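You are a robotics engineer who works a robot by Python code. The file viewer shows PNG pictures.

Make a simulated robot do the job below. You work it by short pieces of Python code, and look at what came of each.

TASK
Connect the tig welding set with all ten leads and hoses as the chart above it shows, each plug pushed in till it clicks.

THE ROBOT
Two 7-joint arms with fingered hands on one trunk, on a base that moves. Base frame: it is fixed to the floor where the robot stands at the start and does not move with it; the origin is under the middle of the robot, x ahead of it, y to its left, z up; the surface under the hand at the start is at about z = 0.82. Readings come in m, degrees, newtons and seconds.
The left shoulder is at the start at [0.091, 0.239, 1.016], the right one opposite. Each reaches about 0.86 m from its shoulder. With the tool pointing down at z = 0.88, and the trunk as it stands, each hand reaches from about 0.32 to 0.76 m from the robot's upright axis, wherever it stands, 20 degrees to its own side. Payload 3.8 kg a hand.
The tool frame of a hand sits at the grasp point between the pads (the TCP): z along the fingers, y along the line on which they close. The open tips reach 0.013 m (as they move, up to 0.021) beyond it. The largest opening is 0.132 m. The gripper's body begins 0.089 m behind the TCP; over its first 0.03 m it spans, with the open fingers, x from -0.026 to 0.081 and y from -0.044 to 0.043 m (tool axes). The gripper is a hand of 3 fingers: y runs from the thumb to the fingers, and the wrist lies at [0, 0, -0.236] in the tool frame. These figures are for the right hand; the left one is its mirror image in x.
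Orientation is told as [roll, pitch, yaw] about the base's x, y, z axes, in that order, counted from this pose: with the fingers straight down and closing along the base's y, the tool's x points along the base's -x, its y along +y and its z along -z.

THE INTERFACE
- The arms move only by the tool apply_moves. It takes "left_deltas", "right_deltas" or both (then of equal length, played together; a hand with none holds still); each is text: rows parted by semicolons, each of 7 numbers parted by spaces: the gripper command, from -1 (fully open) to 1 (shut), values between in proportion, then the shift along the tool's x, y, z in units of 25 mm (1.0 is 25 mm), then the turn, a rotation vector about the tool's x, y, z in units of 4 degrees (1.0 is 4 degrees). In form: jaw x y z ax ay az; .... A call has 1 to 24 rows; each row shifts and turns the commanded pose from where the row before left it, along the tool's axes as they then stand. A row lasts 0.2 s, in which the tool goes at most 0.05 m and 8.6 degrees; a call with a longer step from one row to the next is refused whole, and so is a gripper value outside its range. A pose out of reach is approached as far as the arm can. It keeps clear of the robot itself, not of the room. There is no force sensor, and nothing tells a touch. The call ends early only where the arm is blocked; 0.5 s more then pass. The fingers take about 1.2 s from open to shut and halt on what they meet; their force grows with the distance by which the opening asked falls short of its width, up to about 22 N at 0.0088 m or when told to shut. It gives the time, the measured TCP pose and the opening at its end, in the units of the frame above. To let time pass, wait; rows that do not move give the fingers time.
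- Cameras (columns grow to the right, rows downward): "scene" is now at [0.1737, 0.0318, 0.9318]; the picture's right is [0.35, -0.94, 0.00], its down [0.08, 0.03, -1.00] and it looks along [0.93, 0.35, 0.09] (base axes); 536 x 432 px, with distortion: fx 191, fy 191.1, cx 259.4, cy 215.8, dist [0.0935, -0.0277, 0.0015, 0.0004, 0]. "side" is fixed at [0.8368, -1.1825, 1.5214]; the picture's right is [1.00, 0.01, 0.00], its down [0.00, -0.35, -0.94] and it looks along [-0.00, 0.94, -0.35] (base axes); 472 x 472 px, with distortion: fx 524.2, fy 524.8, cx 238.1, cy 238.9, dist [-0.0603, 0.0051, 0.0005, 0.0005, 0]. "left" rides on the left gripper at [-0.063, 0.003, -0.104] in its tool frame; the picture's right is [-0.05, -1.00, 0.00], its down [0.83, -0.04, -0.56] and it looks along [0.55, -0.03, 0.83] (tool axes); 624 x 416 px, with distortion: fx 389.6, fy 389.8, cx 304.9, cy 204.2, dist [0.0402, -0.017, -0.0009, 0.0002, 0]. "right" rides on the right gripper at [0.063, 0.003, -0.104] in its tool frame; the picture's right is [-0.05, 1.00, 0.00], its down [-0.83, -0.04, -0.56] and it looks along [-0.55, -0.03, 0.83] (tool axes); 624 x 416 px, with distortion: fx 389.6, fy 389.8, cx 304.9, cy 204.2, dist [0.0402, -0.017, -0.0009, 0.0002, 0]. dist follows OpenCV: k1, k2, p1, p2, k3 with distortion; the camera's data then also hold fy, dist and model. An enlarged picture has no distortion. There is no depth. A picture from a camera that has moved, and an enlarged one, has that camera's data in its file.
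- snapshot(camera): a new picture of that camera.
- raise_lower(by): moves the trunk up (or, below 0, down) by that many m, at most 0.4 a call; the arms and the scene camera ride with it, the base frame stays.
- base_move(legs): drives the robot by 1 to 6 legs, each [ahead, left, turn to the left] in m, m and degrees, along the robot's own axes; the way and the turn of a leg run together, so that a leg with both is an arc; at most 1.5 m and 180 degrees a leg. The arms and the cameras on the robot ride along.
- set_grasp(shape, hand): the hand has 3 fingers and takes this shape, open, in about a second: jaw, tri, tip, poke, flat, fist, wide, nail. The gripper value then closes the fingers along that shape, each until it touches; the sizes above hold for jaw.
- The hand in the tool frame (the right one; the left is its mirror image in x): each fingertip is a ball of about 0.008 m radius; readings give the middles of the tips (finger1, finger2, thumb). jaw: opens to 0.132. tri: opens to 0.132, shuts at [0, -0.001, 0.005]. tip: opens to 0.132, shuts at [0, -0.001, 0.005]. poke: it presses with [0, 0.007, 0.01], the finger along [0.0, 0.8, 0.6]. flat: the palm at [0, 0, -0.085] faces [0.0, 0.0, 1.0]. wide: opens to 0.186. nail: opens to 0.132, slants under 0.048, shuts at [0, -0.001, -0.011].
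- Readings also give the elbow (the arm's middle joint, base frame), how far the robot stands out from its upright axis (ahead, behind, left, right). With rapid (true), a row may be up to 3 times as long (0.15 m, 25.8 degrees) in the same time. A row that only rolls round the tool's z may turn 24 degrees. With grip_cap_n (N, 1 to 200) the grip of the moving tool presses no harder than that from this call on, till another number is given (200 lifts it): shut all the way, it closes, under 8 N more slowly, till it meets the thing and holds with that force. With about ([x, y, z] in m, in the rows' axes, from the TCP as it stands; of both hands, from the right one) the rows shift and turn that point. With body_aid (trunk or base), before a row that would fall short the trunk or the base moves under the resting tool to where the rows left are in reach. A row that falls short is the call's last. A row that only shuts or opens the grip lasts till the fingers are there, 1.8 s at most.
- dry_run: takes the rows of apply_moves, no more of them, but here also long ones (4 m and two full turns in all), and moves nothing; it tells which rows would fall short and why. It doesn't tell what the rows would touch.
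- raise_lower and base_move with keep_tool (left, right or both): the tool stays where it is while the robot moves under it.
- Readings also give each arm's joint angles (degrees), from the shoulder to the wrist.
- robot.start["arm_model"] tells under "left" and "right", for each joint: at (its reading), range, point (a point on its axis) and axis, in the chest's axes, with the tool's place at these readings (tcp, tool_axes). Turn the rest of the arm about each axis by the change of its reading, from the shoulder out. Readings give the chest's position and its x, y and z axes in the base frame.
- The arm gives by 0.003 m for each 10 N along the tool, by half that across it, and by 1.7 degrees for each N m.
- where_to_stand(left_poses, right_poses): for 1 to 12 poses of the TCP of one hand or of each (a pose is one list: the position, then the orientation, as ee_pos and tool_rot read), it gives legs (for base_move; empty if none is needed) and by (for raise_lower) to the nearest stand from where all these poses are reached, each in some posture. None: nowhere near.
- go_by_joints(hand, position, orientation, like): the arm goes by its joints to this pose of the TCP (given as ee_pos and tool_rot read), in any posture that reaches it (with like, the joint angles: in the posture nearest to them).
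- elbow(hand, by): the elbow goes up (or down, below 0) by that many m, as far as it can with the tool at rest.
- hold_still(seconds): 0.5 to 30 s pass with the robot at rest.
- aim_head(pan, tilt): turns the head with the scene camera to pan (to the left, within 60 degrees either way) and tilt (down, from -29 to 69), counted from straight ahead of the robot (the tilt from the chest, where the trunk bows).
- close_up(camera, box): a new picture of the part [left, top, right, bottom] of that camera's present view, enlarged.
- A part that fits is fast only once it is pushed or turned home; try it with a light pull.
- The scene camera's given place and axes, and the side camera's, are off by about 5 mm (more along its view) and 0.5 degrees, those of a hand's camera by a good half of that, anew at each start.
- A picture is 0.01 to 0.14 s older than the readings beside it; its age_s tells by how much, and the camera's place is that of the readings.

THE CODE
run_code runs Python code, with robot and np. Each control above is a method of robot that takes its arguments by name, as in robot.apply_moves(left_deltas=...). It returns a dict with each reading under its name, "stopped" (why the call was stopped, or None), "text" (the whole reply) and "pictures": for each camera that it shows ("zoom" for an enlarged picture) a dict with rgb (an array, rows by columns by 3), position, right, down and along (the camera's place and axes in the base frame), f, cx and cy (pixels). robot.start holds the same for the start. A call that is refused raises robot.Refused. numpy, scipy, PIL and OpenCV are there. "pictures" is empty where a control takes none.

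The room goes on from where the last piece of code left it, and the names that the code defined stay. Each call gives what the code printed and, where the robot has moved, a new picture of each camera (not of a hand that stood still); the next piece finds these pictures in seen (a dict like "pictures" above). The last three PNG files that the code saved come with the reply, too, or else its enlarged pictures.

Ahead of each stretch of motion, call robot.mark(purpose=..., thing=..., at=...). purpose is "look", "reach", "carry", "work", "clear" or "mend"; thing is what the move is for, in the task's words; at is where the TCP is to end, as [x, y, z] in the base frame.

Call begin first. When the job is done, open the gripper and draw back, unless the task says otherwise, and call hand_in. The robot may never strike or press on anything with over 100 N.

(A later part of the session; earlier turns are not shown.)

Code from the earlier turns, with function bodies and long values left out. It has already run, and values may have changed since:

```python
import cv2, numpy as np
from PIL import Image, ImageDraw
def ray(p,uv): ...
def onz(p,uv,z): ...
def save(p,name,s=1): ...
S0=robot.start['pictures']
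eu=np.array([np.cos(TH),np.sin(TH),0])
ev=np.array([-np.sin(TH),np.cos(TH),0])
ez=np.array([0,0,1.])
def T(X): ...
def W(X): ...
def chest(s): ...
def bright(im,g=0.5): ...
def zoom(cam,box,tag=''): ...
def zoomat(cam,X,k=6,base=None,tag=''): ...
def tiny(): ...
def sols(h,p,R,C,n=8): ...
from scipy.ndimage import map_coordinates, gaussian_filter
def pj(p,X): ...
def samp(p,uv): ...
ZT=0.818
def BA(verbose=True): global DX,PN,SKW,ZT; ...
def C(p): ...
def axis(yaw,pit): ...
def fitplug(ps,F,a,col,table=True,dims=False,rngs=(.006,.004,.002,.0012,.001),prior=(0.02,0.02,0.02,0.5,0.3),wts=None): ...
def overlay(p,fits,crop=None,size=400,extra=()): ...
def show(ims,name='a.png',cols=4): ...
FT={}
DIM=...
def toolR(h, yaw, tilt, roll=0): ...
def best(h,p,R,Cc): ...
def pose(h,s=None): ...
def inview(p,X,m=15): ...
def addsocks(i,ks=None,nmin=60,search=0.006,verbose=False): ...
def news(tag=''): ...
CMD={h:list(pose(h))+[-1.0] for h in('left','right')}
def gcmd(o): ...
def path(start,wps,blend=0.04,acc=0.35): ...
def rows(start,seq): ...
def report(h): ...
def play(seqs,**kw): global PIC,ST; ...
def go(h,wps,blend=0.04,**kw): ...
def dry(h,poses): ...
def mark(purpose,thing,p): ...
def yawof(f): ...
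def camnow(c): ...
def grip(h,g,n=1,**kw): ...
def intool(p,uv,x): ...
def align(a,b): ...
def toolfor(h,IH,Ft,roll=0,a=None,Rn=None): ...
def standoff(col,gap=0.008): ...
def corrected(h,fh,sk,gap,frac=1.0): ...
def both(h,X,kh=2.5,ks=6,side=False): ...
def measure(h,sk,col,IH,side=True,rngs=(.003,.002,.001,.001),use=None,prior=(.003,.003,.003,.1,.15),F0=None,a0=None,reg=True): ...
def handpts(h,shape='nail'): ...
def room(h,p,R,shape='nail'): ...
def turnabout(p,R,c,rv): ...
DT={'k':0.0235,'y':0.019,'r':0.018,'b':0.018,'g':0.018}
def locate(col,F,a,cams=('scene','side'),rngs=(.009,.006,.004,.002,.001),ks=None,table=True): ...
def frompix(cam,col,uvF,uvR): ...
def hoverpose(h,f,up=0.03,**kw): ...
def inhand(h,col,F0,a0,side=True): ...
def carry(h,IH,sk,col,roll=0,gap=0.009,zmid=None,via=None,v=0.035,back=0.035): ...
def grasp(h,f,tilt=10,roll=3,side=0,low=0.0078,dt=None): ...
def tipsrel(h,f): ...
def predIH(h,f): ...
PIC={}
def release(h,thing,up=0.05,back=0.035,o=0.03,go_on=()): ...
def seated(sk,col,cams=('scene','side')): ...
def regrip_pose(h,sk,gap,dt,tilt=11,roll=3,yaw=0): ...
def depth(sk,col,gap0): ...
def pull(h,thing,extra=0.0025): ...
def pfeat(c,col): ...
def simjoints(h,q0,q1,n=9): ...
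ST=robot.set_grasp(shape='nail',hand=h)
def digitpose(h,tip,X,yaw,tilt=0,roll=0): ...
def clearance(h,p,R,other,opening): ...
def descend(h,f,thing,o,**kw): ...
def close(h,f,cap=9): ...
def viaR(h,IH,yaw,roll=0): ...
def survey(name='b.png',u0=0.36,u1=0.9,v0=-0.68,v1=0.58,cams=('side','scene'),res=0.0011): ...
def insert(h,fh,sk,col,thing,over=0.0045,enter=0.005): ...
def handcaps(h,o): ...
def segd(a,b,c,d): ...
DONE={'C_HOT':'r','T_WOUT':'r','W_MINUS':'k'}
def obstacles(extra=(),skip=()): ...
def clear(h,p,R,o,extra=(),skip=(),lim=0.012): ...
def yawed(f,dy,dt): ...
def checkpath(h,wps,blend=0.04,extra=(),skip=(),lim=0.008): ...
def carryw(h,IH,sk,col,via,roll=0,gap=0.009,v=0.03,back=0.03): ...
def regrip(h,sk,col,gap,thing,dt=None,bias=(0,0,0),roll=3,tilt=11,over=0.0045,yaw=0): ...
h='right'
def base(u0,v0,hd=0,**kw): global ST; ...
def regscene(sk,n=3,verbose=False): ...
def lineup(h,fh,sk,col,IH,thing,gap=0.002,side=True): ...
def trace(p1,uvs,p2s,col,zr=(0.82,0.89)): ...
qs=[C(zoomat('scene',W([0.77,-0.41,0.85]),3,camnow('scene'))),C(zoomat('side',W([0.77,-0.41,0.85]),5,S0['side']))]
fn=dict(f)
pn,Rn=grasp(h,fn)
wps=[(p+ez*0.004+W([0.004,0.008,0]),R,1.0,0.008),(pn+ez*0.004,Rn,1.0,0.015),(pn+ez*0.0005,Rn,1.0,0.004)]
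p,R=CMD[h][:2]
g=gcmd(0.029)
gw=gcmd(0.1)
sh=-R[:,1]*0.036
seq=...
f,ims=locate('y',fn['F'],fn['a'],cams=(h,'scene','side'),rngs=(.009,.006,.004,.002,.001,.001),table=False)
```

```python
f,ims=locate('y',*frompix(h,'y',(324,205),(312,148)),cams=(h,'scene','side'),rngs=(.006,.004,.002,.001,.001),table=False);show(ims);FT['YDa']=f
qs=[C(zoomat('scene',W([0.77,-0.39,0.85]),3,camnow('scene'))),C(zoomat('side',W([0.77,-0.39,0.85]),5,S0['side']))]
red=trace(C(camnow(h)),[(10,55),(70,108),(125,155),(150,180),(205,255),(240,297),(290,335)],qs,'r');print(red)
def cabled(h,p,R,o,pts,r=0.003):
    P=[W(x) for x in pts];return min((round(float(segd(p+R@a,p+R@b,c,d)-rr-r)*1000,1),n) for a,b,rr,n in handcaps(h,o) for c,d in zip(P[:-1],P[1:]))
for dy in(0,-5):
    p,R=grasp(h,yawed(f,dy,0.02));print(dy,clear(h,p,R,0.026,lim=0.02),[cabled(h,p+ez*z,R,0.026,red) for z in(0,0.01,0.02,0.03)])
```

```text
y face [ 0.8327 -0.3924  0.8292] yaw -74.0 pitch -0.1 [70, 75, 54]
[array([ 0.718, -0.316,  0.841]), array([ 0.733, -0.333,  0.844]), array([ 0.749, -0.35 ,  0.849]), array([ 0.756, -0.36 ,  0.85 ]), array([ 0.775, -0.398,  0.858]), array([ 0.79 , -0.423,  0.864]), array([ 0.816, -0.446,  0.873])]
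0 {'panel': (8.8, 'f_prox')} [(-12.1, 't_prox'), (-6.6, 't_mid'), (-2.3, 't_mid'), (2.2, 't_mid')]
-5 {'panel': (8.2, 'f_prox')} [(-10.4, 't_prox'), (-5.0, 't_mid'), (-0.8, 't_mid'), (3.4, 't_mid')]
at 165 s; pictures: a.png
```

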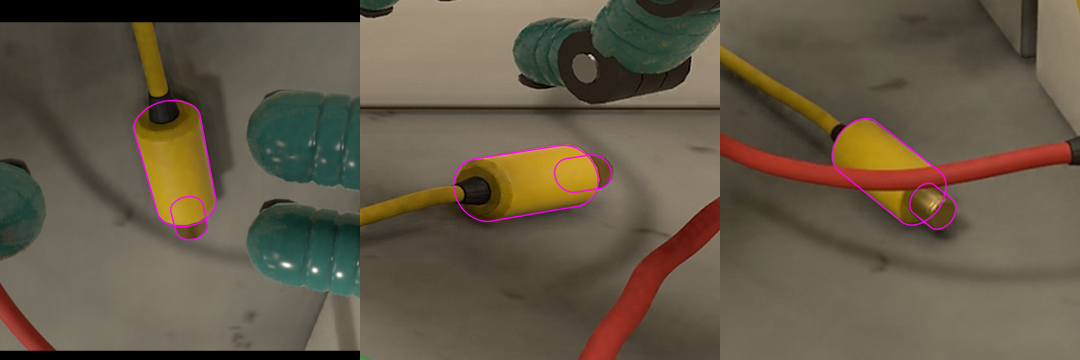

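```python
p,R=grasp(h,f);g=gcmd(0.027);mark('reach','yellow lead',p)
go(h,[(p+ez*0.03-f['a']*0.018,R,g,0.02),(p+ez*0.004-f['a']*0.014,R,g,0.01),(p,R,g,0.006)],blend=0.006);tipsrel(h,f)
IH=close(h,f,10);sk='C_SIGNAL';col='y'
mark('carry','yellow lead',SKW[sk]-eu*0.021)
wps=[(p+ez*0.025+ev*0.008,R,1.0,0.012)]+carryw(h,IH,sk,col,[([0.825,-0.355,0.868],-40,0)],back=0.012,v=0.02)
checkpath(h,wps,0.02);go(h,wps,blend=0.02);PIC.clear()
fh,IH,pcs=measure(h,sk,col,IH,rngs=(.005,.003,.002,.001,.001));tipsrel(h,fh)
```

```text
right at [ 0.8286 -0.3716  0.8177] err mm [0.1 2.8 0.2] deg [-0.   0.  -0.2] open 0.0273 q [73.9, 54.4, -61.1, 77.1, 68.2, -84.6, 22.8] chest z 1.1594 t 167.2
 tips (back, left, up) mm [[34.7, 22.4, -1.8], [10.9, 22.9, 3.0], [23.4, -21.6, -1.4]]
right at [ 0.8285 -0.3718  0.8177] err mm [0.1 2.6 0.2] deg [-0.   0.  -0.2] open 0.0179 q [73.9, 54.4, -61.1, 77.2, 68.1, -84.6, 22.8] chest z 1.1594 t 167.9
 tips (back, left, up) mm [[34.5, 17.1, -2.1], [10.7, 16.1, 1.8], [23.3, -17.5, -0.8]]
path clearance {}
right at [ 0.8545 -0.3676  0.8687] err mm [-0.   2.   0.8] deg [ 0.  0. -0.] open 0.0141 q [78.7, 59.7, -62.4, 77.0, 78.3, -77.8, -55.5] chest z 1.1593 t 171.2
 right shift [0. 0. 0.] n117 r[16.53 11.51]; side shift [-0.1  0.1  0.1] n139 r[16.39 11.36];
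tip-socket [-10.4   0.9  -1. ] face [-20.8   1.1  -1. ] yaw,pitch [-1.2 -0.3] [41, 39, 35] sd [0.2 0.2 0.2] [0.4 0.4]
in tool [-0.021  -0.0019 -0.0063] [-0.9837 -0.02    0.1789] was [-0.0226 -0.001  -0.0078] [-0.9848  0.      0.1737]
 tips (back, left, up) mm [[33.8, 16.0, -1.9], [9.8, 15.6, 2.6], [21.4, -15.7, 2.6]]
at 171 s; pictures: scene, right, side, a.png
```

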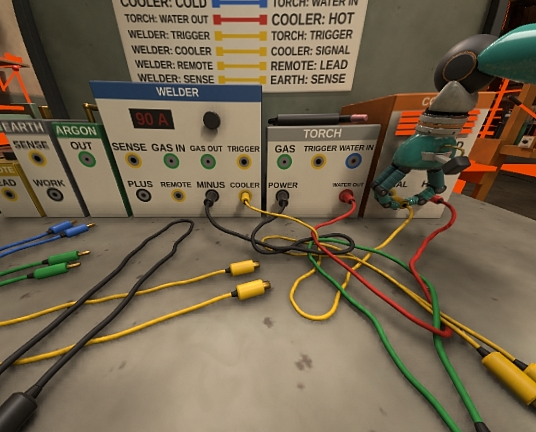

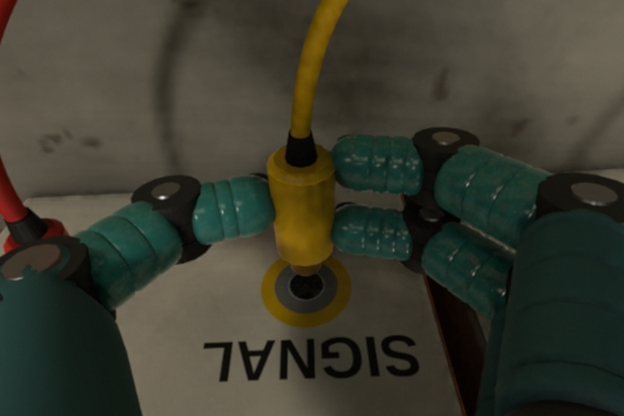

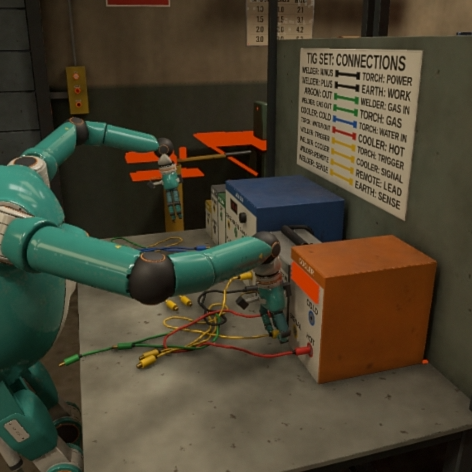

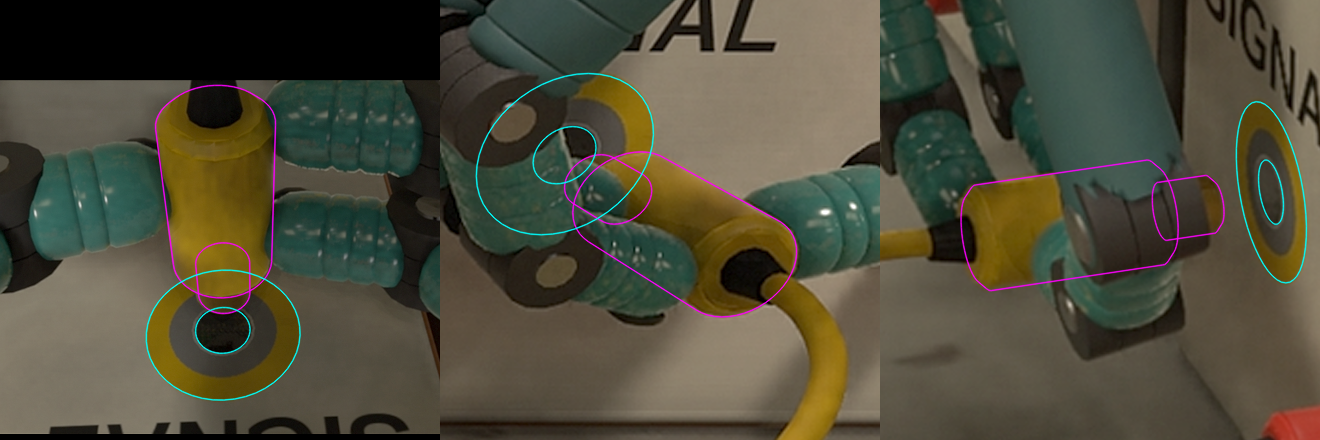

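```python
def insert(h,fh,sk,col,thing,over=0.005,enter=None):
    p2,R2=corrected(h,fh,sk,0.0025);Lp=DIM[col]['Lp'];home=p2+eu*(0.0025+Lp);enter=enter or min(0.005,Lp-0.007)
    mark('work',thing,home);e0=T(pose(h)[0]-CMD[h][0])[0]
    go(h,[(p2,R2,1.0,0.004),(p2+eu*(0.0025+enter),R2,1.0,0.003)],blend=0.0005)
    e=T(pose(h)[0]-CMD[h][0])[0]
    if e<-0.003: print('pin did not enter freely',e);return False
    go(h,[(home+eu*over,R2,1.0,0.0035)],grip_cap_n=200);return True
insert(h,fh,sk,col,'yellow lead')
fb,ims=depth(sk,col,0.001);show(ims);print(room(h,*pose(h)))
```

```text
right at [ 0.8669 -0.369   0.8693] err mm [-1.4  2.1  0.5] deg [0.  0.1 0.2] open 0.0143 q [79.6, 57.9, -62.3, 72.6, 78.5, -77.6, -59.6] chest z 1.1593 t 172.2
right at [ 0.8771 -0.37    0.8694] err mm [-3.2  1.2  0.6] deg [-0.2  0.2  0.2] open 0.0134 q [80.3, 56.1, -62.3, 68.9, 78.5, -77.7, -61.5] chest z 1.1599 t 173.5
C_SIGNAL face [ 0.6 -0.  -0. ] [ 0.6 -0.8] [25, 33, 34]
 tips (back, left, up) mm [[32.3, 15.0, -2.4], [8.5, 15.0, 2.2], [20.3, -15.1, 2.1]]
{'f_joint': 0.8, 'f_mid': 4.5, 'f_tip': 0.8, 't_mid': 13.6, 't_joint': 10.2, 'palm': 7.5, 'ring': 11.2, 'block': -10.8}
at 173 s; pictures: scene, right, side, a.png
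```

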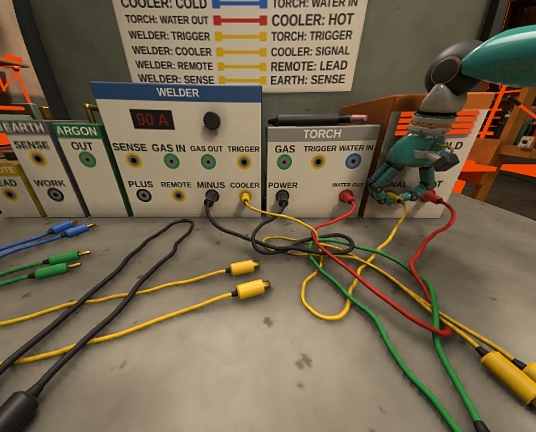

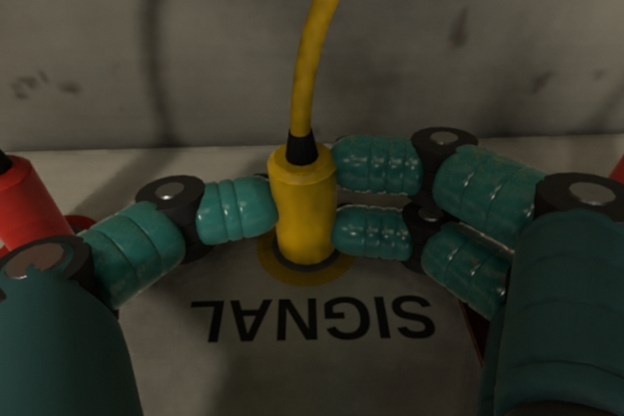

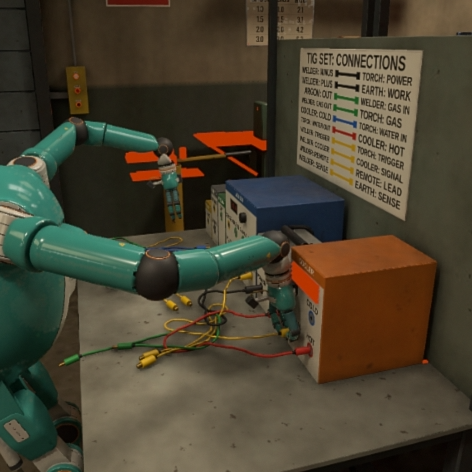

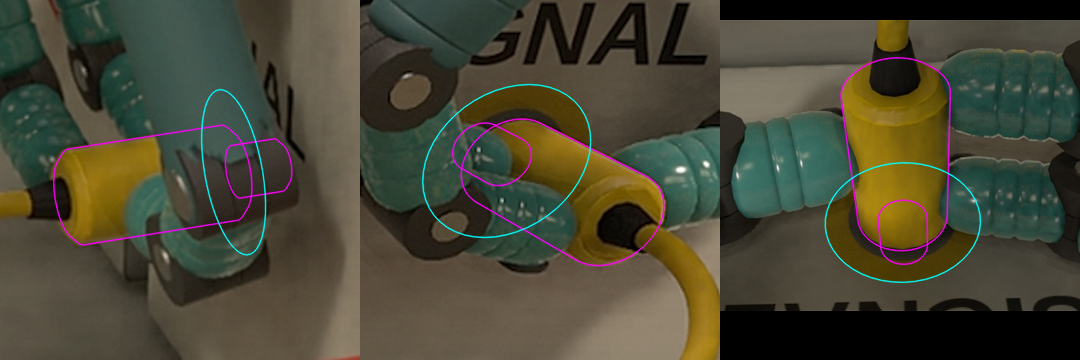

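```python
pull(h,'yellow lead')
fb,ims=depth(sk,col,0.0);DONE[sk]='y'
survey('b.png',u0=0.3,u1=0.9,v0=-0.55,v1=0.1,res=0.0008)
im=np.array(Image.open('b.png'));n=im.shape[0]//2;save(np.hstack([im[:n],im[n:]]),'b.png')
save(bright(zoom('side',[52,320,182,395])['rgb'],0.7),'a.png',1.7)
```

```text
right at [ 0.8758 -0.3701  0.8705] err mm [2.2 1.1 1.7] deg [ 0.1 -0.1  0.1] open 0.0131 q [80.0, 56.8, -62.1, 70.3, 78.2, -77.5, -60.7] chest z 1.1586 t 174.3
C_SIGNAL face [ 0.7  0.  -0. ] [ 0.1 -0.8] [23, 34, 33]
 tips (back, left, up) mm [[33.9, 14.6, -1.3], [10.0, 14.7, 3.4], [21.5, -15.6, 3.0]]
at 174 s; pictures: scene, side, b.png, a.png
```

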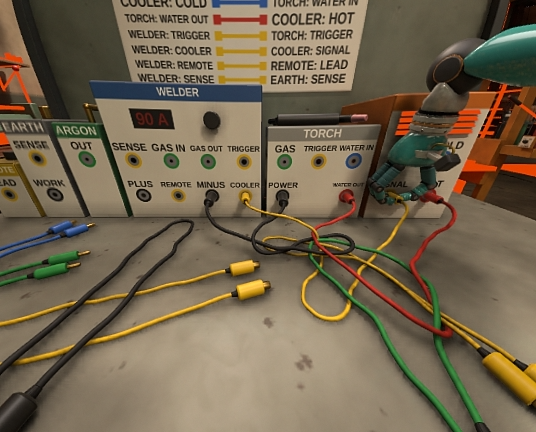

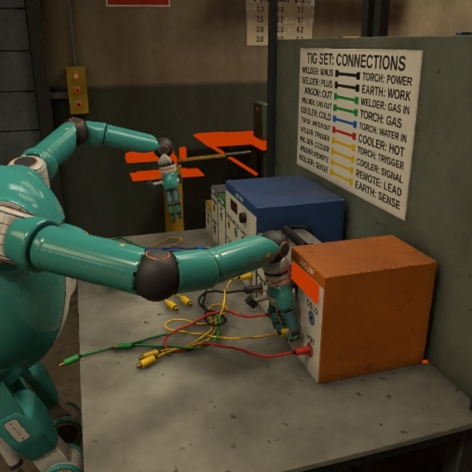

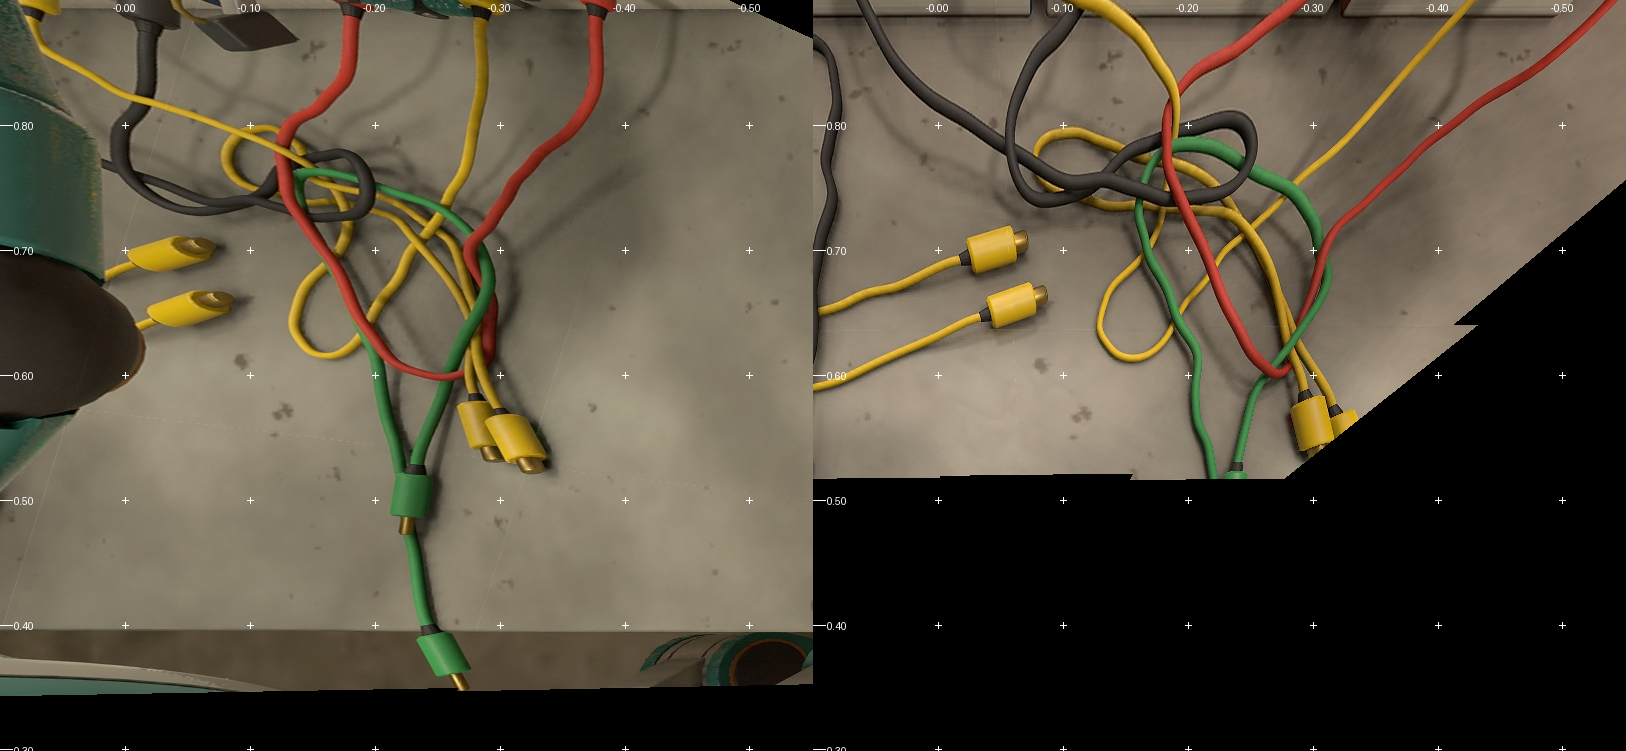

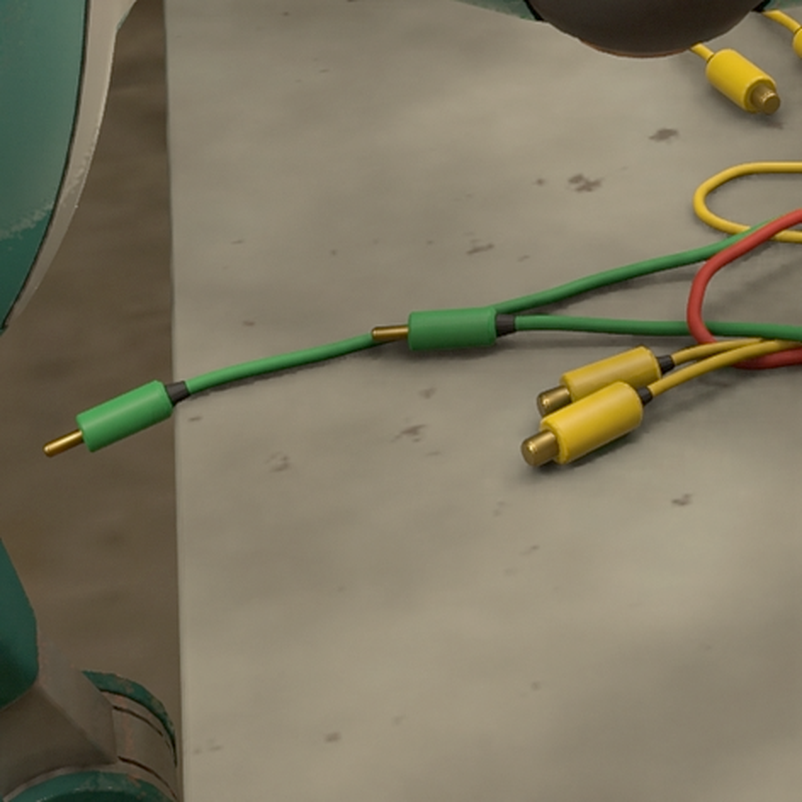

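```python
FT['G2b'],ims=locate('g',W([0.488,-0.227,0.828]),axis(np.radians(172),0),cams=('side',),rngs=(.006,.004,.002,.001))
FT['YCa'],i2=locate('y',W([0.545,-0.29,0.829]),axis(np.radians(-165),0),cams=('side','scene'),rngs=(.006,.004,.002,.001))
FT['YCb'],i3=locate('y',W([0.535,-0.322,0.829]),axis(np.radians(-155),0),cams=('side',),rngs=(.006,.004,.002,.001))
show(ims+i2+i3)
Cc=chest(ST);p,R=grasp(h,FT['G2b'])
for m,qq,pts in sols(h,p,R,Cc,20): print(round(m),qq.round(),T(pts[3]).round(2))
pu=W([0.70,-0.33,0.97])
for sgn in(1,-1):
    y=yawof(FT['G2b'])%360;y=y if sgn>0 else y-360
    dry(h,[(CMD[h][0]-eu*0.04+ez*0.07,CMD[h][1]),(pu,toolR(h,y/3,10)),(0.5*(pu+p)+ez*0.03,toolR(h,2*y/3,10)),(p+ez*0.05,R),(p,R)])
```

```text
g face [ 0.487  -0.2297  0.8275] yaw 172.0 pitch 0.4 [84]
y face [ 0.5461 -0.2976  0.8291] yaw -165.6 pitch -1.1 [29, 64]
y face [ 0.5318 -0.3273  0.829 ] yaw -153.1 pitch -0.4 [45]
8 [ 87.  62. -92. 136. -99.  73.  11.] [ 0.55 -0.51  1.15]
8 [ 86.  62. -92. 136. -99.  73.  11.] [ 0.55 -0.51  1.15]
8 [ 86.  62. -91. 136. -99.  74.  11.] [ 0.55 -0.51  1.15]
every row is in reach
right fingertips at the last pose, as now bent (base frame): [[0.566, -0.086, 0.828], [0.543, -0.089, 0.833], [0.55, -0.058, 0.83]]
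right hand would fall short: row 4, 5 (row 4: joint 3, 7 at its end (1 is at the shoulder); short by 0.007 m and 4.0 degrees; another posture of the arm reaches the last pose; with body_aid the robot looks for a place from which the rows are in reach)
right fingertips at the last pose, as now bent (base frame): [[0.567, -0.086, 0.828], [0.543, -0.089, 0.833], [0.55, -0.058, 0.83]]
at 174 s; pictures: scene, side, a.png
```

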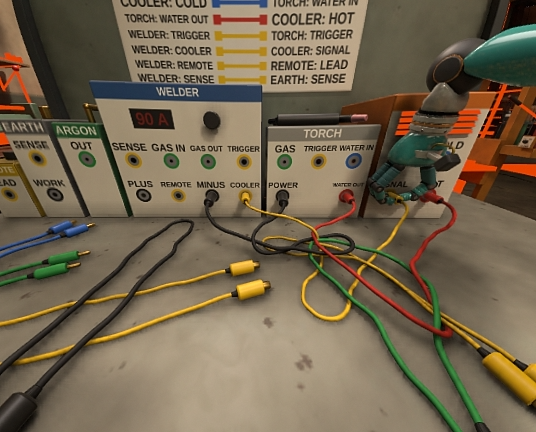

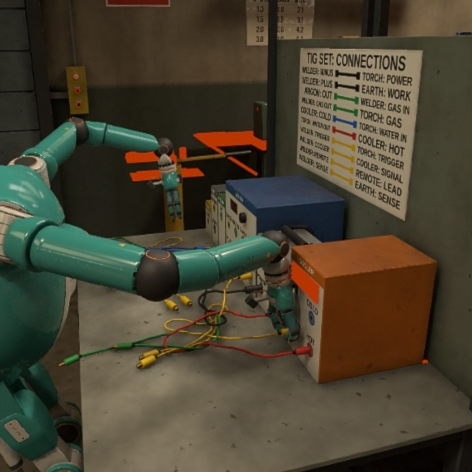

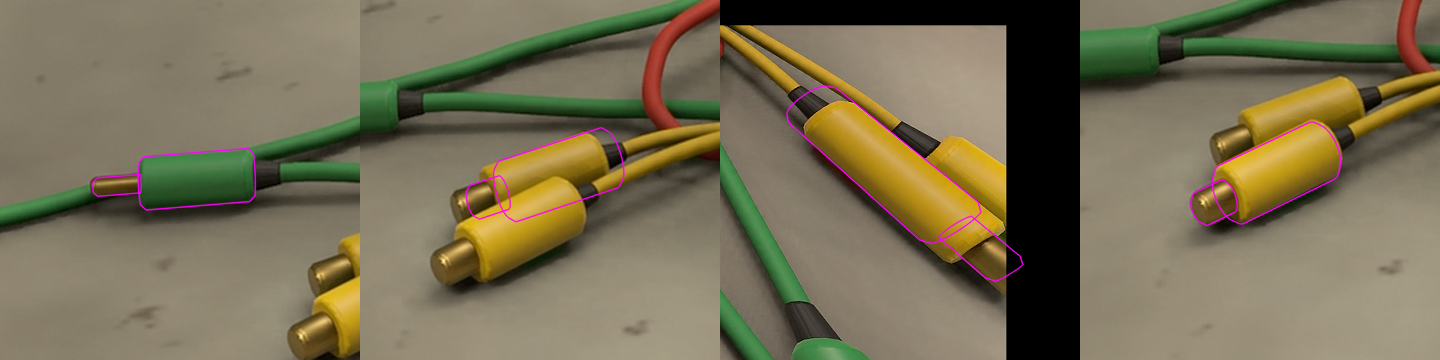

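```python
f=FT['G2b'];p,R=grasp(h,f);g=gcmd(0.026)
release(h,'yellow lead',o=0.029,up=0.06,back=0.04,go_on=[(pu,toolR(h,55,10),g,0.045),(0.5*(pu+p)+ez*0.04,toolR(h,115,10),g,0.045),(p+ez*0.07,R,g,0.04),(p+ez*0.04,R,g,0.02)])
f,ims=locate('g',f['F'],f['a'],cams=(h,'side'),rngs=(.004,.002,.001,.001));FT['G2b']=f
show(ims+[bright(zoomat(h,f['F'],1.5,camnow(h))['rgb'],0.7)])
```

```text
right at [ 0.5051 -0.2317  0.8583] err mm [0.4 1.3 0.7] deg [0.1 0.1 0.1] open 0.0271 q [70.7, 61.0, -65.9, 138.5, 84.8, -91.6, -170.0] chest z 1.1601 t 181.0
g face [ 0.4871 -0.2306  0.8279] yaw 170.4 pitch -0.3 [59, 83]
at 181 s; pictures: scene, right, side, a.png
```

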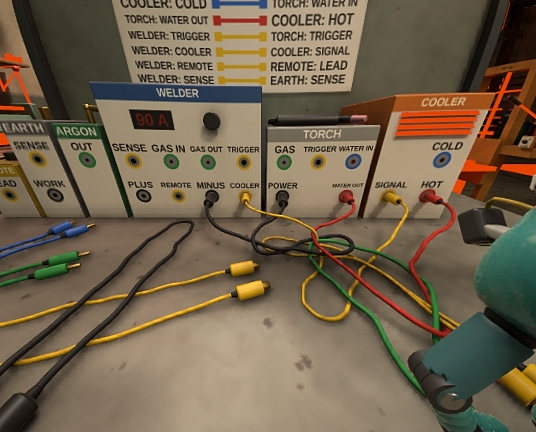

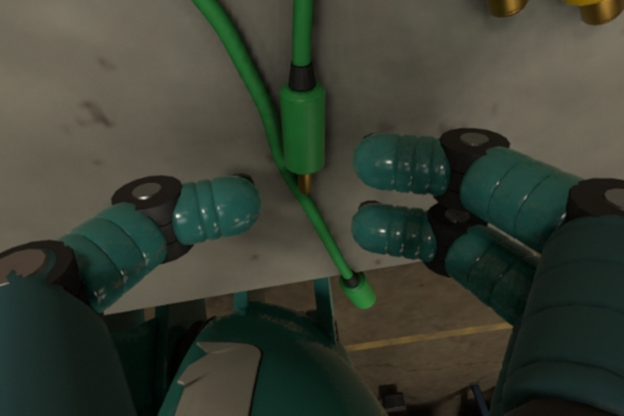

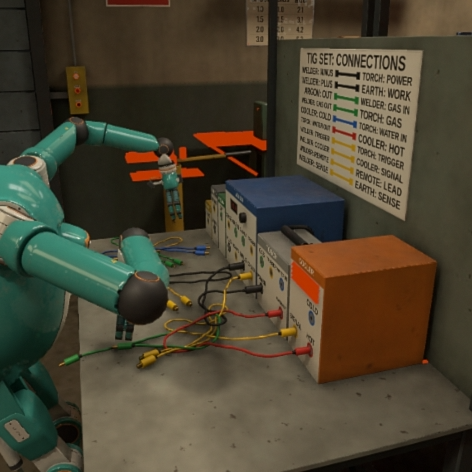

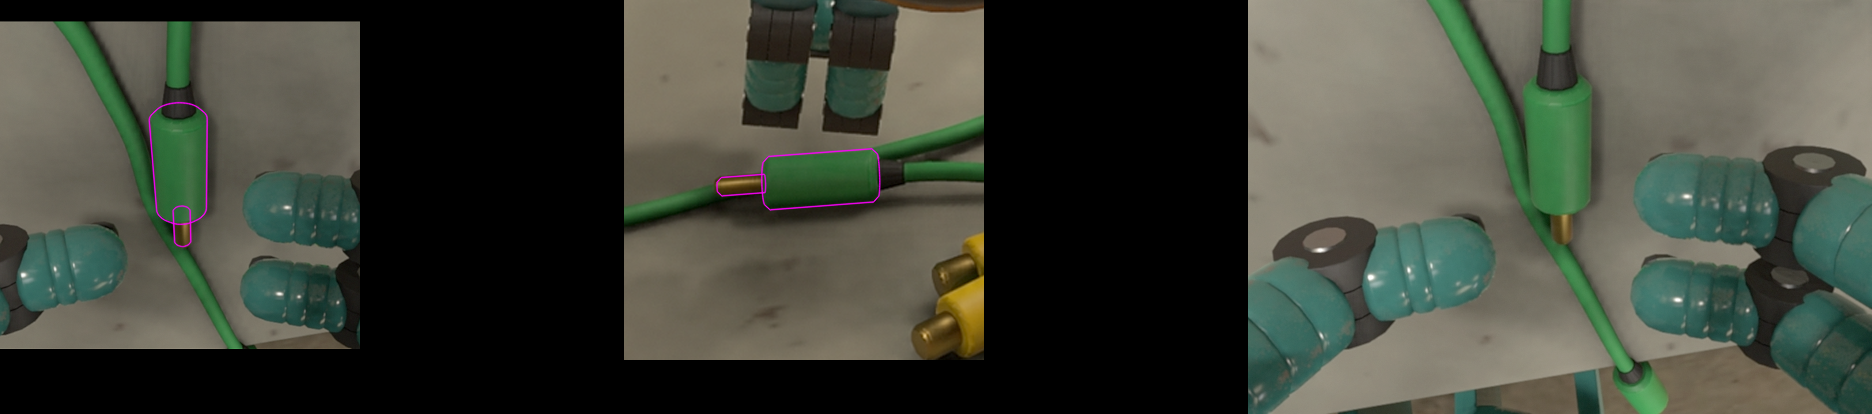

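```python
pc_=C(camnow(h))
print('strand a',[T(onz(pc_,uv,ZT+0.003)).round(3)[:2].tolist() for uv in[(205,2),(235,45),(262,100),(278,155),(305,205),(330,245),(347,275)]])
print('strand b',[T(onz(pc_,uv,ZT+0.006)).round(3)[:2].tolist() for uv in[(303,2),(302,50)]])
ps_=C(camnow('scene'));print('scene a',[T(onz(ps_,uv,ZT+0.004)).round(3)[:2].tolist() for uv in[(352,295),(375,322),(392,357),(415,382)]])
tipT=[0,-0.059,0.0045];gw=gcmd(0.1);zb=ZT+0.0118
ps=[digitpose(h,tipT,X,y,0,-12) for X,y in(([0.555,-0.222,zb+0.03],165),([0.555,-0.222,zb],165),([0.565,-0.16,zb],163),([0.585,-0.085,zb],160))]
dry(h,ps);print([T(p_+R_@[0,0.058,0.005]).round(3) for p_,R_ in ps]);tiny()
```

```text
strand a [[0.551, -0.213], [0.537, -0.218], [0.516, -0.221], [0.491, -0.221], [0.46, -0.226], [0.428, -0.233], [0.4, -0.238]]
strand b [[0.546, -0.242], [0.532, -0.239]]
scene a [[0.653, -0.198], [0.614, -0.207], [0.578, -0.204], [0.558, -0.211]]
every row is in reach
right fingertips at the last pose, as now bent (base frame): [[0.592, 0.014, 0.864], [0.568, 0.017, 0.864], [0.582, 0.058, 0.856]]
[array([ 0.525, -0.333,  0.885]), array([ 0.525, -0.333,  0.855]), array([ 0.532, -0.27 ,  0.855]), array([ 0.546, -0.193,  0.855])]
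at 181 s; pictures: scene, side, t.png
```

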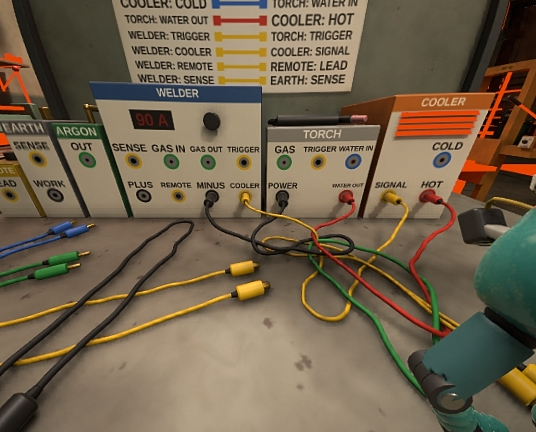

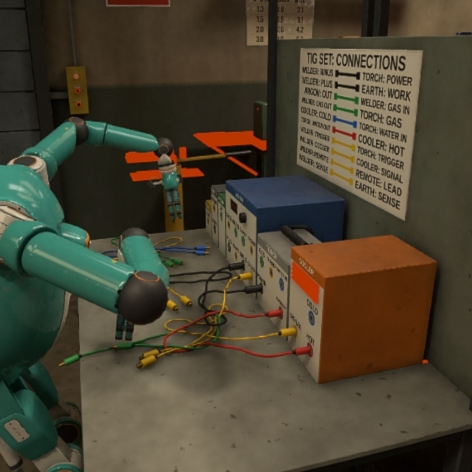

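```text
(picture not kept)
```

```python
ps=[digitpose(h,tipT,X,y,0,-12) for X,y in(([0.557,-0.229,zb+0.03],165),([0.557,-0.229,zb],165),([0.565,-0.16,zb],163),([0.59,-0.07,zb],160),([0.585,-0.085,zb+0.04],160))]
mark('mend','green hose',ps[3][0])
go(h,[(ps[0][0]+ez*0.005,ps[0][1],gw,0.012),(*ps[1],gw,0.008)],blend=0.005);print(ST[h+'_fingertips'],T(pose(h)[0]+pose(h)[1]@ST[h+'_fingertips'][2]))
go(h,[(*ps[2],gw,0.015),(*ps[3],gw,0.015)],blend=0.02);PIC.clear()
save(bright(zoom('side',[52,280,192,390])['rgb'],0.7),'a.png',1.4)
```

```text
right at [ 0.5417 -0.2821  0.8501] err mm [-0.6  1.7  2.1] deg [ 0.1 -0.   0.1] open 0.098 q [72.1, 63.5, -69.7, 137.3, 76.3, -97.9, -165.2] chest z 1.1601 t 183.3
[[0.013, 0.0582, 0.0053], [-0.0116, 0.0575, 0.005], [0.0005, -0.0594, 0.0051]] [ 0.5569 -0.2271  0.8329]
right at [ 0.5709 -0.1228  0.8499] err mm [0.3 0.6 1.9] deg [0.1 0.1 0.1] open 0.1002 q [87.1, 34.5, -76.8, 115.9, 82.4, -97.8, -150.3] chest z 1.1593 t 186.1
at 186 s; pictures: scene, right, side, a.png
```

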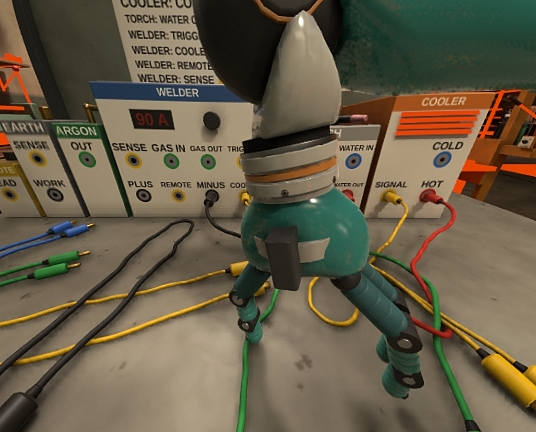

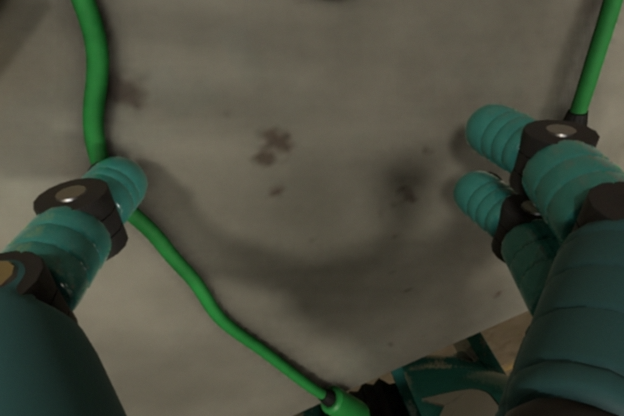

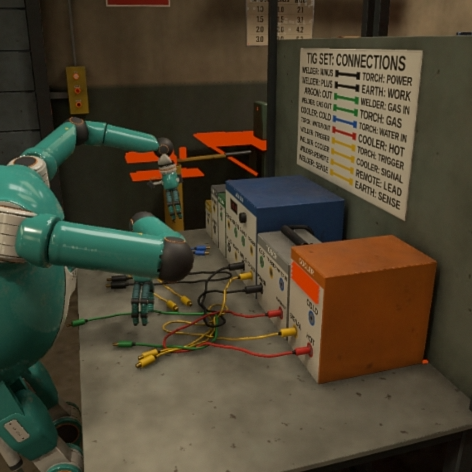

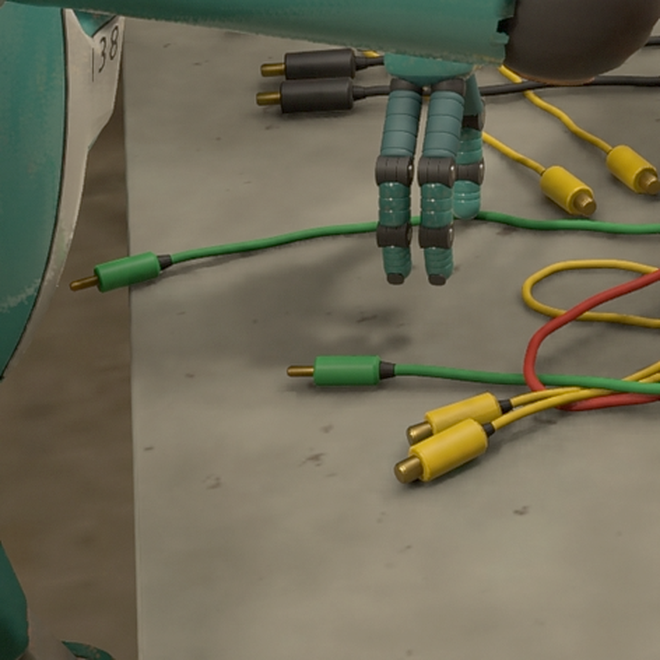

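```python
p,R=grasp(h,FT['G2b']);g=gcmd(0.026);mark('reach','green hose',p)
go(h,[(ps[4][0],ps[4][1],gw,0.015),(p+ez*0.06,R,g,0.025),(p+ez*0.04,R,g,0.02)],blend=0.02);PIC.clear()
f,ims=locate('g',FT['G2b']['F'],FT['G2b']['a'],cams=(h,'side'),rngs=(.007,.004,.002,.001,.001),table=False);FT['G2b']=f
FT['YCa'],i2=locate('y',W([0.541,-0.293,0.829]),axis(np.radians(-162),0),cams=('side',),rngs=(.003,.002,.001))
p,R=grasp(h,f);print(clear(h,p,R,0.025,extra=[('YCa',FT['YCa']),('YCb',FT['YCb'])]))
show(ims+i2)
```

```text
right at [ 0.504  -0.2327  0.8585] err mm [-0.6  1.7  1.1] deg [ 0.  -0.2 -0.2] open 0.0291 q [74.2, 62.5, -69.7, 139.6, 84.6, -88.4, -167.3] chest z 1.1593 t 188.3
g face [ 0.4887 -0.2307  0.8346] yaw 171.3 pitch 4.0 [1, 85]
y face [ 0.5394 -0.296   0.829 ] yaw -165.8 pitch -0.6 [51]
{}
at 188 s; pictures: scene, right, side, a.png
```

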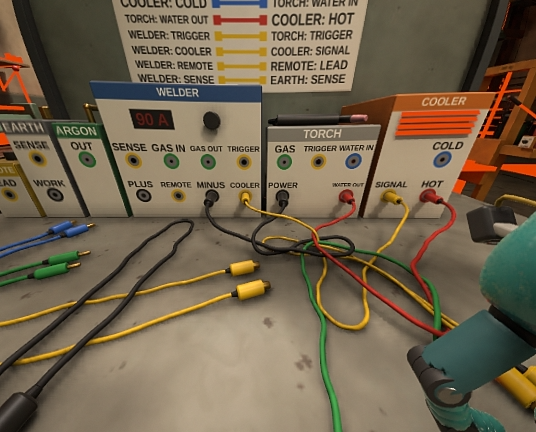

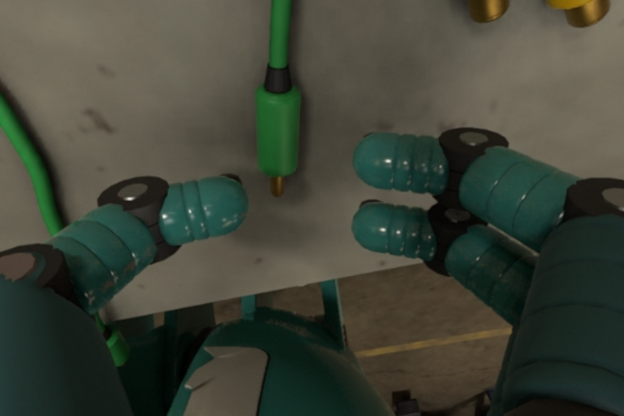

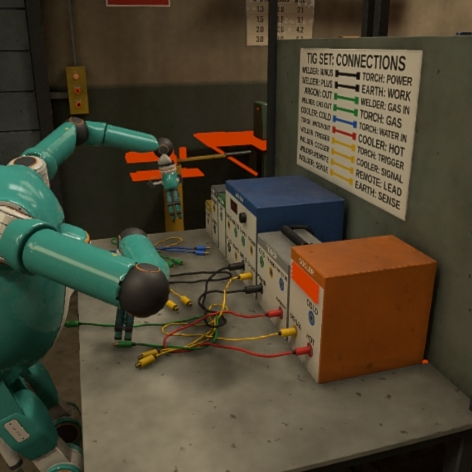

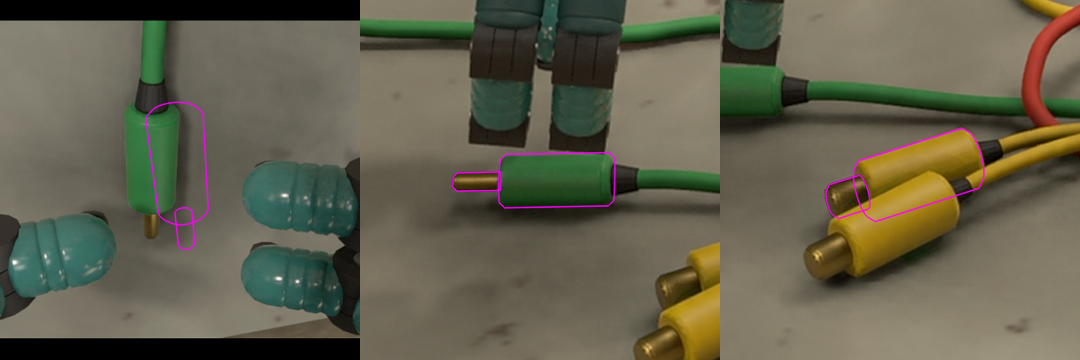

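```python
f,ims=locate('g',*frompix(h,'g',(278,165),(279,92)),cams=(h,'side'),rngs=(.005,.003,.002,.001,.001));FT['G2b']=f
DT['g']=0.0195
p,R=descend(h,f,'green hose',0.025,tilt=8)
IH=close(h,f,9);sk='T_GAS';col='g'
mark('carry','green hose',SKW[sk]-eu*0.02)
wps=[(p+ez*0.025,R,1.0,0.012),(W([0.55,-0.18,0.885]),viaR(h,IH,130),1.0,0.03),(W([0.64,-0.135,0.935]),viaR(h,IH,70),1.0,0.03)]
go(h,wps,blend=0.04);PIC.clear()
pp,RR=pose(h);fh,IH=inhand(h,'g',pp+RR@IH[0],RR@IH[1])
```

```text
g face [ 0.4898 -0.2202  0.8281] yaw 164.0 pitch -0.4 [67, 77]
right at [ 0.5069 -0.2247  0.8192] err mm [0.1 1.2 2.3] deg [-0.1  0.   0.3] open 0.0255 q [70.1, 59.3, -73.4, 137.2, 75.5, -86.6, -161.2] chest z 1.1594 t 189.7
 tips (back, left, up) mm [[31.1, 19.7, 1.2], [7.1, 19.7, 4.8], [19.5, -21.4, 2.5]]
right at [ 0.5069 -0.225   0.8192] err mm [0.1 0.9 2.3] deg [-0.1  0.   0.3] open 0.0137 q [70.1, 59.3, -73.4, 137.2, 75.5, -86.6, -161.2] chest z 1.1594 t 190.4
 tips (back, left, up) mm [[30.8, 13.2, 1.1], [7.0, 13.9, 4.8], [19.8, -15.6, 2.3]]
right at [ 0.641  -0.1334  0.9349] err mm [ 1.   1.6 -0.1] deg [ 0.  -0.2 -0.2] open 0.0102 q [84.8, 50.3, -60.1, 120.5, 84.2, -89.9, -73.1] chest z 1.1595 t 194.1
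in tool [-0.0221 -0.0021 -0.0052] [-0.9981 -0.0038  0.0614] [69.6  4.6] [38, 13, 0]
 tips (back, left, up) mm [[34.9, 13.7, 4.3], [10.5, 13.9, 5.4], [22.4, -12.7, 4.8]]
at 195 s; pictures: scene, right, side, a.png
```

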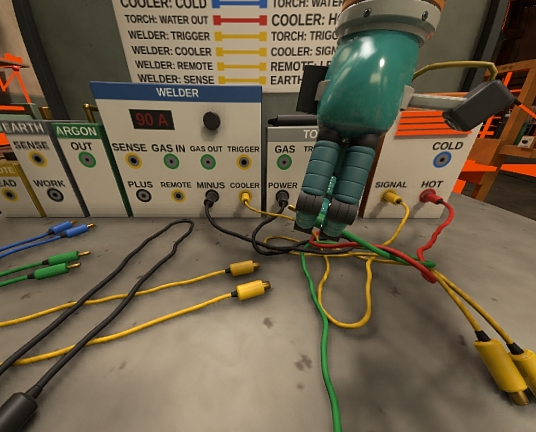

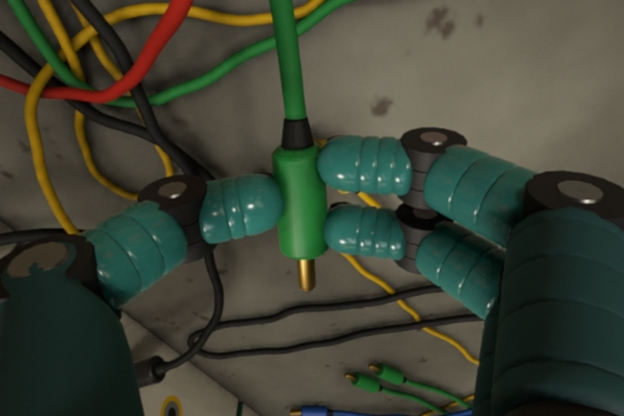

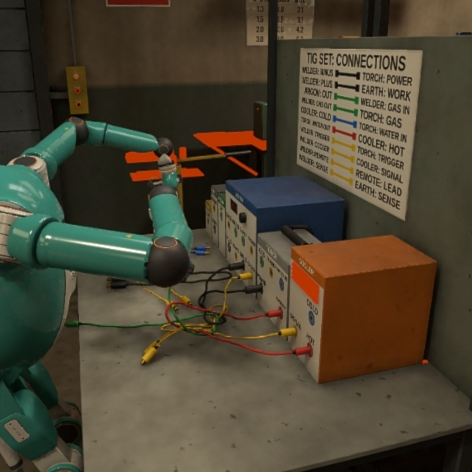

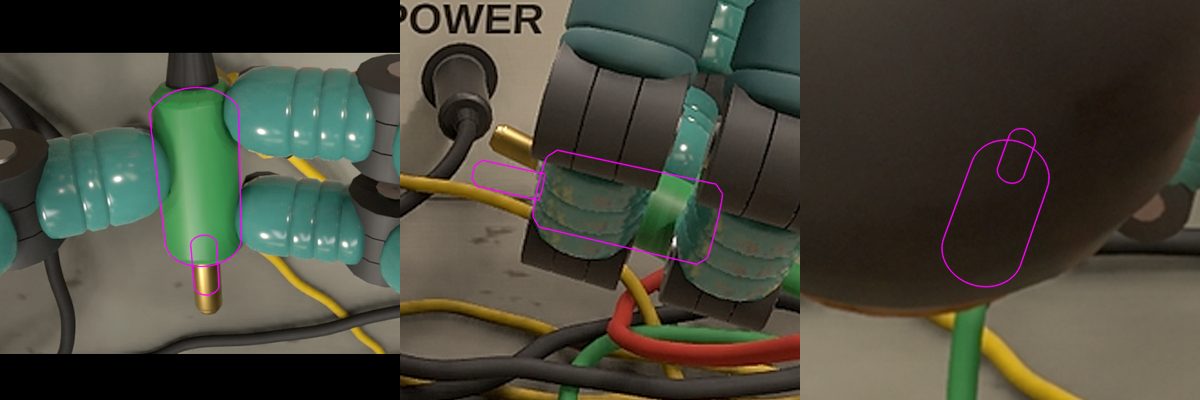

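```python
import inspect
PIC.clear()
pp,RR=pose('right')
print(T(pp),ST['right_opening'],ST['right_fingertips'])
F0=pp+RR@np.array([-0.021,-0.002,-0.011]);a0=RR@np.array([-0.99,0,-0.1]);a0/=np.linalg.norm(a0)
ps=[C(q) for q in both('right',F0-a0*0.012,kh=2.2,ks=3,side=True)]
fh=fitplug(ps,F0,a0,'g',table=False,rngs=(.006,.004,.003,.002,.001,.001),prior=(.005,.005,.005,.2,.3))
print('in tool',RR.T@(fh['F']-pp),RR.T@fh['a'],np.degrees(fh['x'][3:5]).round(1),fh['n']);tipsrel('right',fh)
show([overlay(q,[fh],size=500,crop=0.05) for q in ps])
save(camnow('scene')['rgb'],'b.png')
save(camnow('right')['rgb'],'c.png')
```

```text
[ 0.641  -0.1334  0.9349] 0.0102 [[0.0124, 0.0117, -0.0116], [-0.012, 0.0118, -0.0112], [0.0, -0.0147, -0.0113]]
in tool [-0.0189 -0.0018 -0.0107] [-0.9797 -0.0072 -0.2004] [69.5 19.7] [48, 26, 0]
 tips (back, left, up) mm [[30.5, 13.3, 7.1], [6.7, 13.5, 1.8], [18.3, -13.0, 4.3]]
at 197 s; pictures: a.png, b.png, c.png
```

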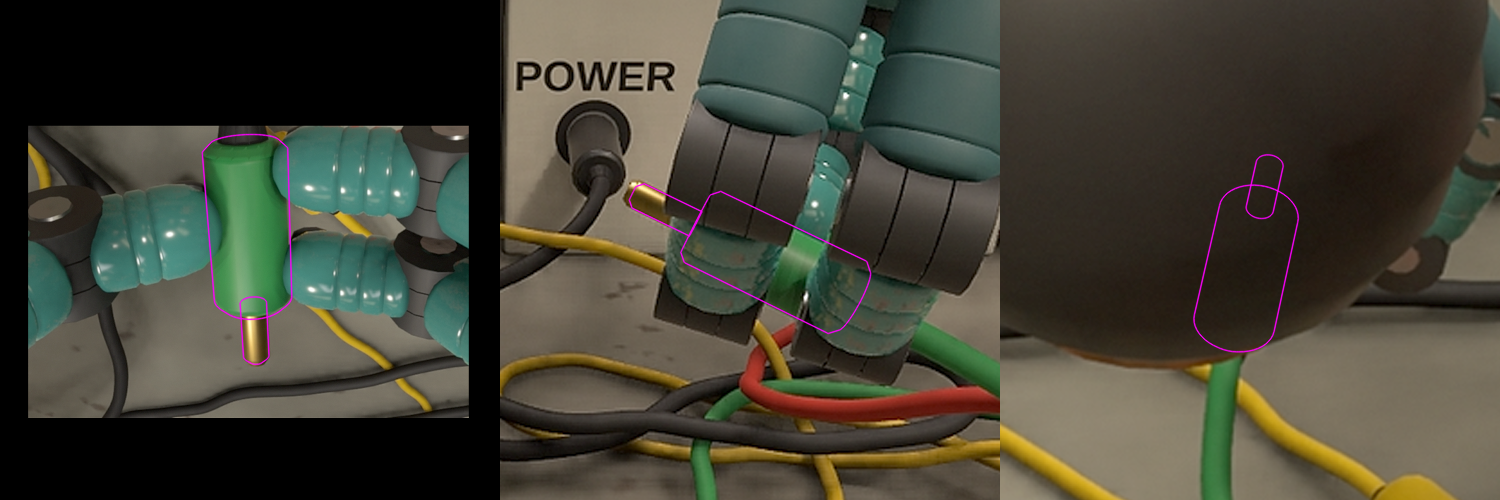

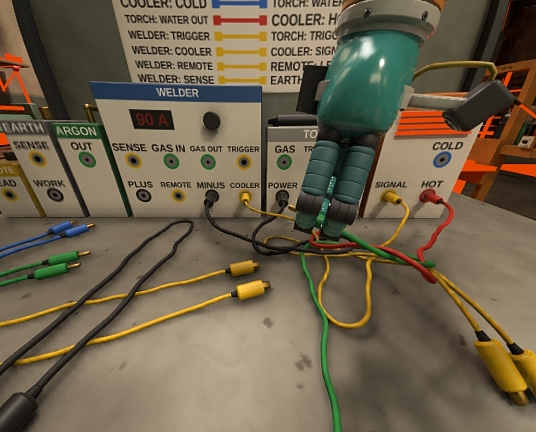

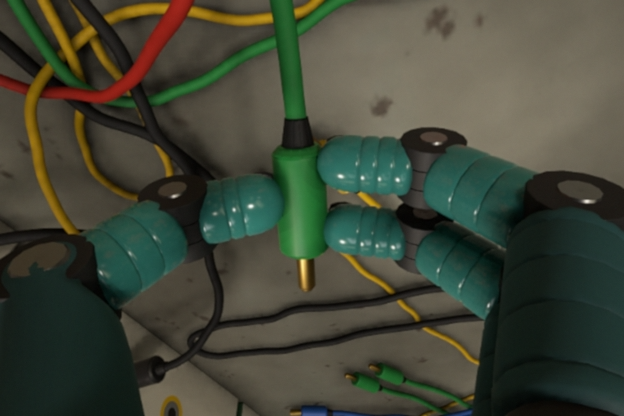

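```python
q1=zoom('side',[0,230,130,360]);q2=zoom('side',[60,260,200,400]);q3=zoom('scene',[270,190,536,404])
save(bright(q1['rgb'],0.7),'a.png');save(bright(q2['rgb'],0.7),'b.png');save(bright(q3['rgb'],0.7),'c.png')
print(pj(C(S0['side']),W([0.38,-0.14,0.82])),ST.keys())
```

```text
[ 72.8042 337.4049] dict_keys(['stopped', 'text', 'time_s', 'left_ee_pos', 'left_tool_rot', 'left_opening', 'left_shape', 'left_fingertips', 'left_joint angles', 'left_elbow', 'right_ee_pos', 'right_tool_rot', 'right_opening', 'right_shape', 'right_fingertips', 'right_joint angles', 'right_elbow', "right joints allow a turn about the tool's z of", 'trunk travel left (down, up)', 'robot x, y, heading', 'stands out', 'chest position', 'chest axes', 'head pan, tilt', 'pictures'])
at 197 s; pictures: a.png, b.png, c.png
```

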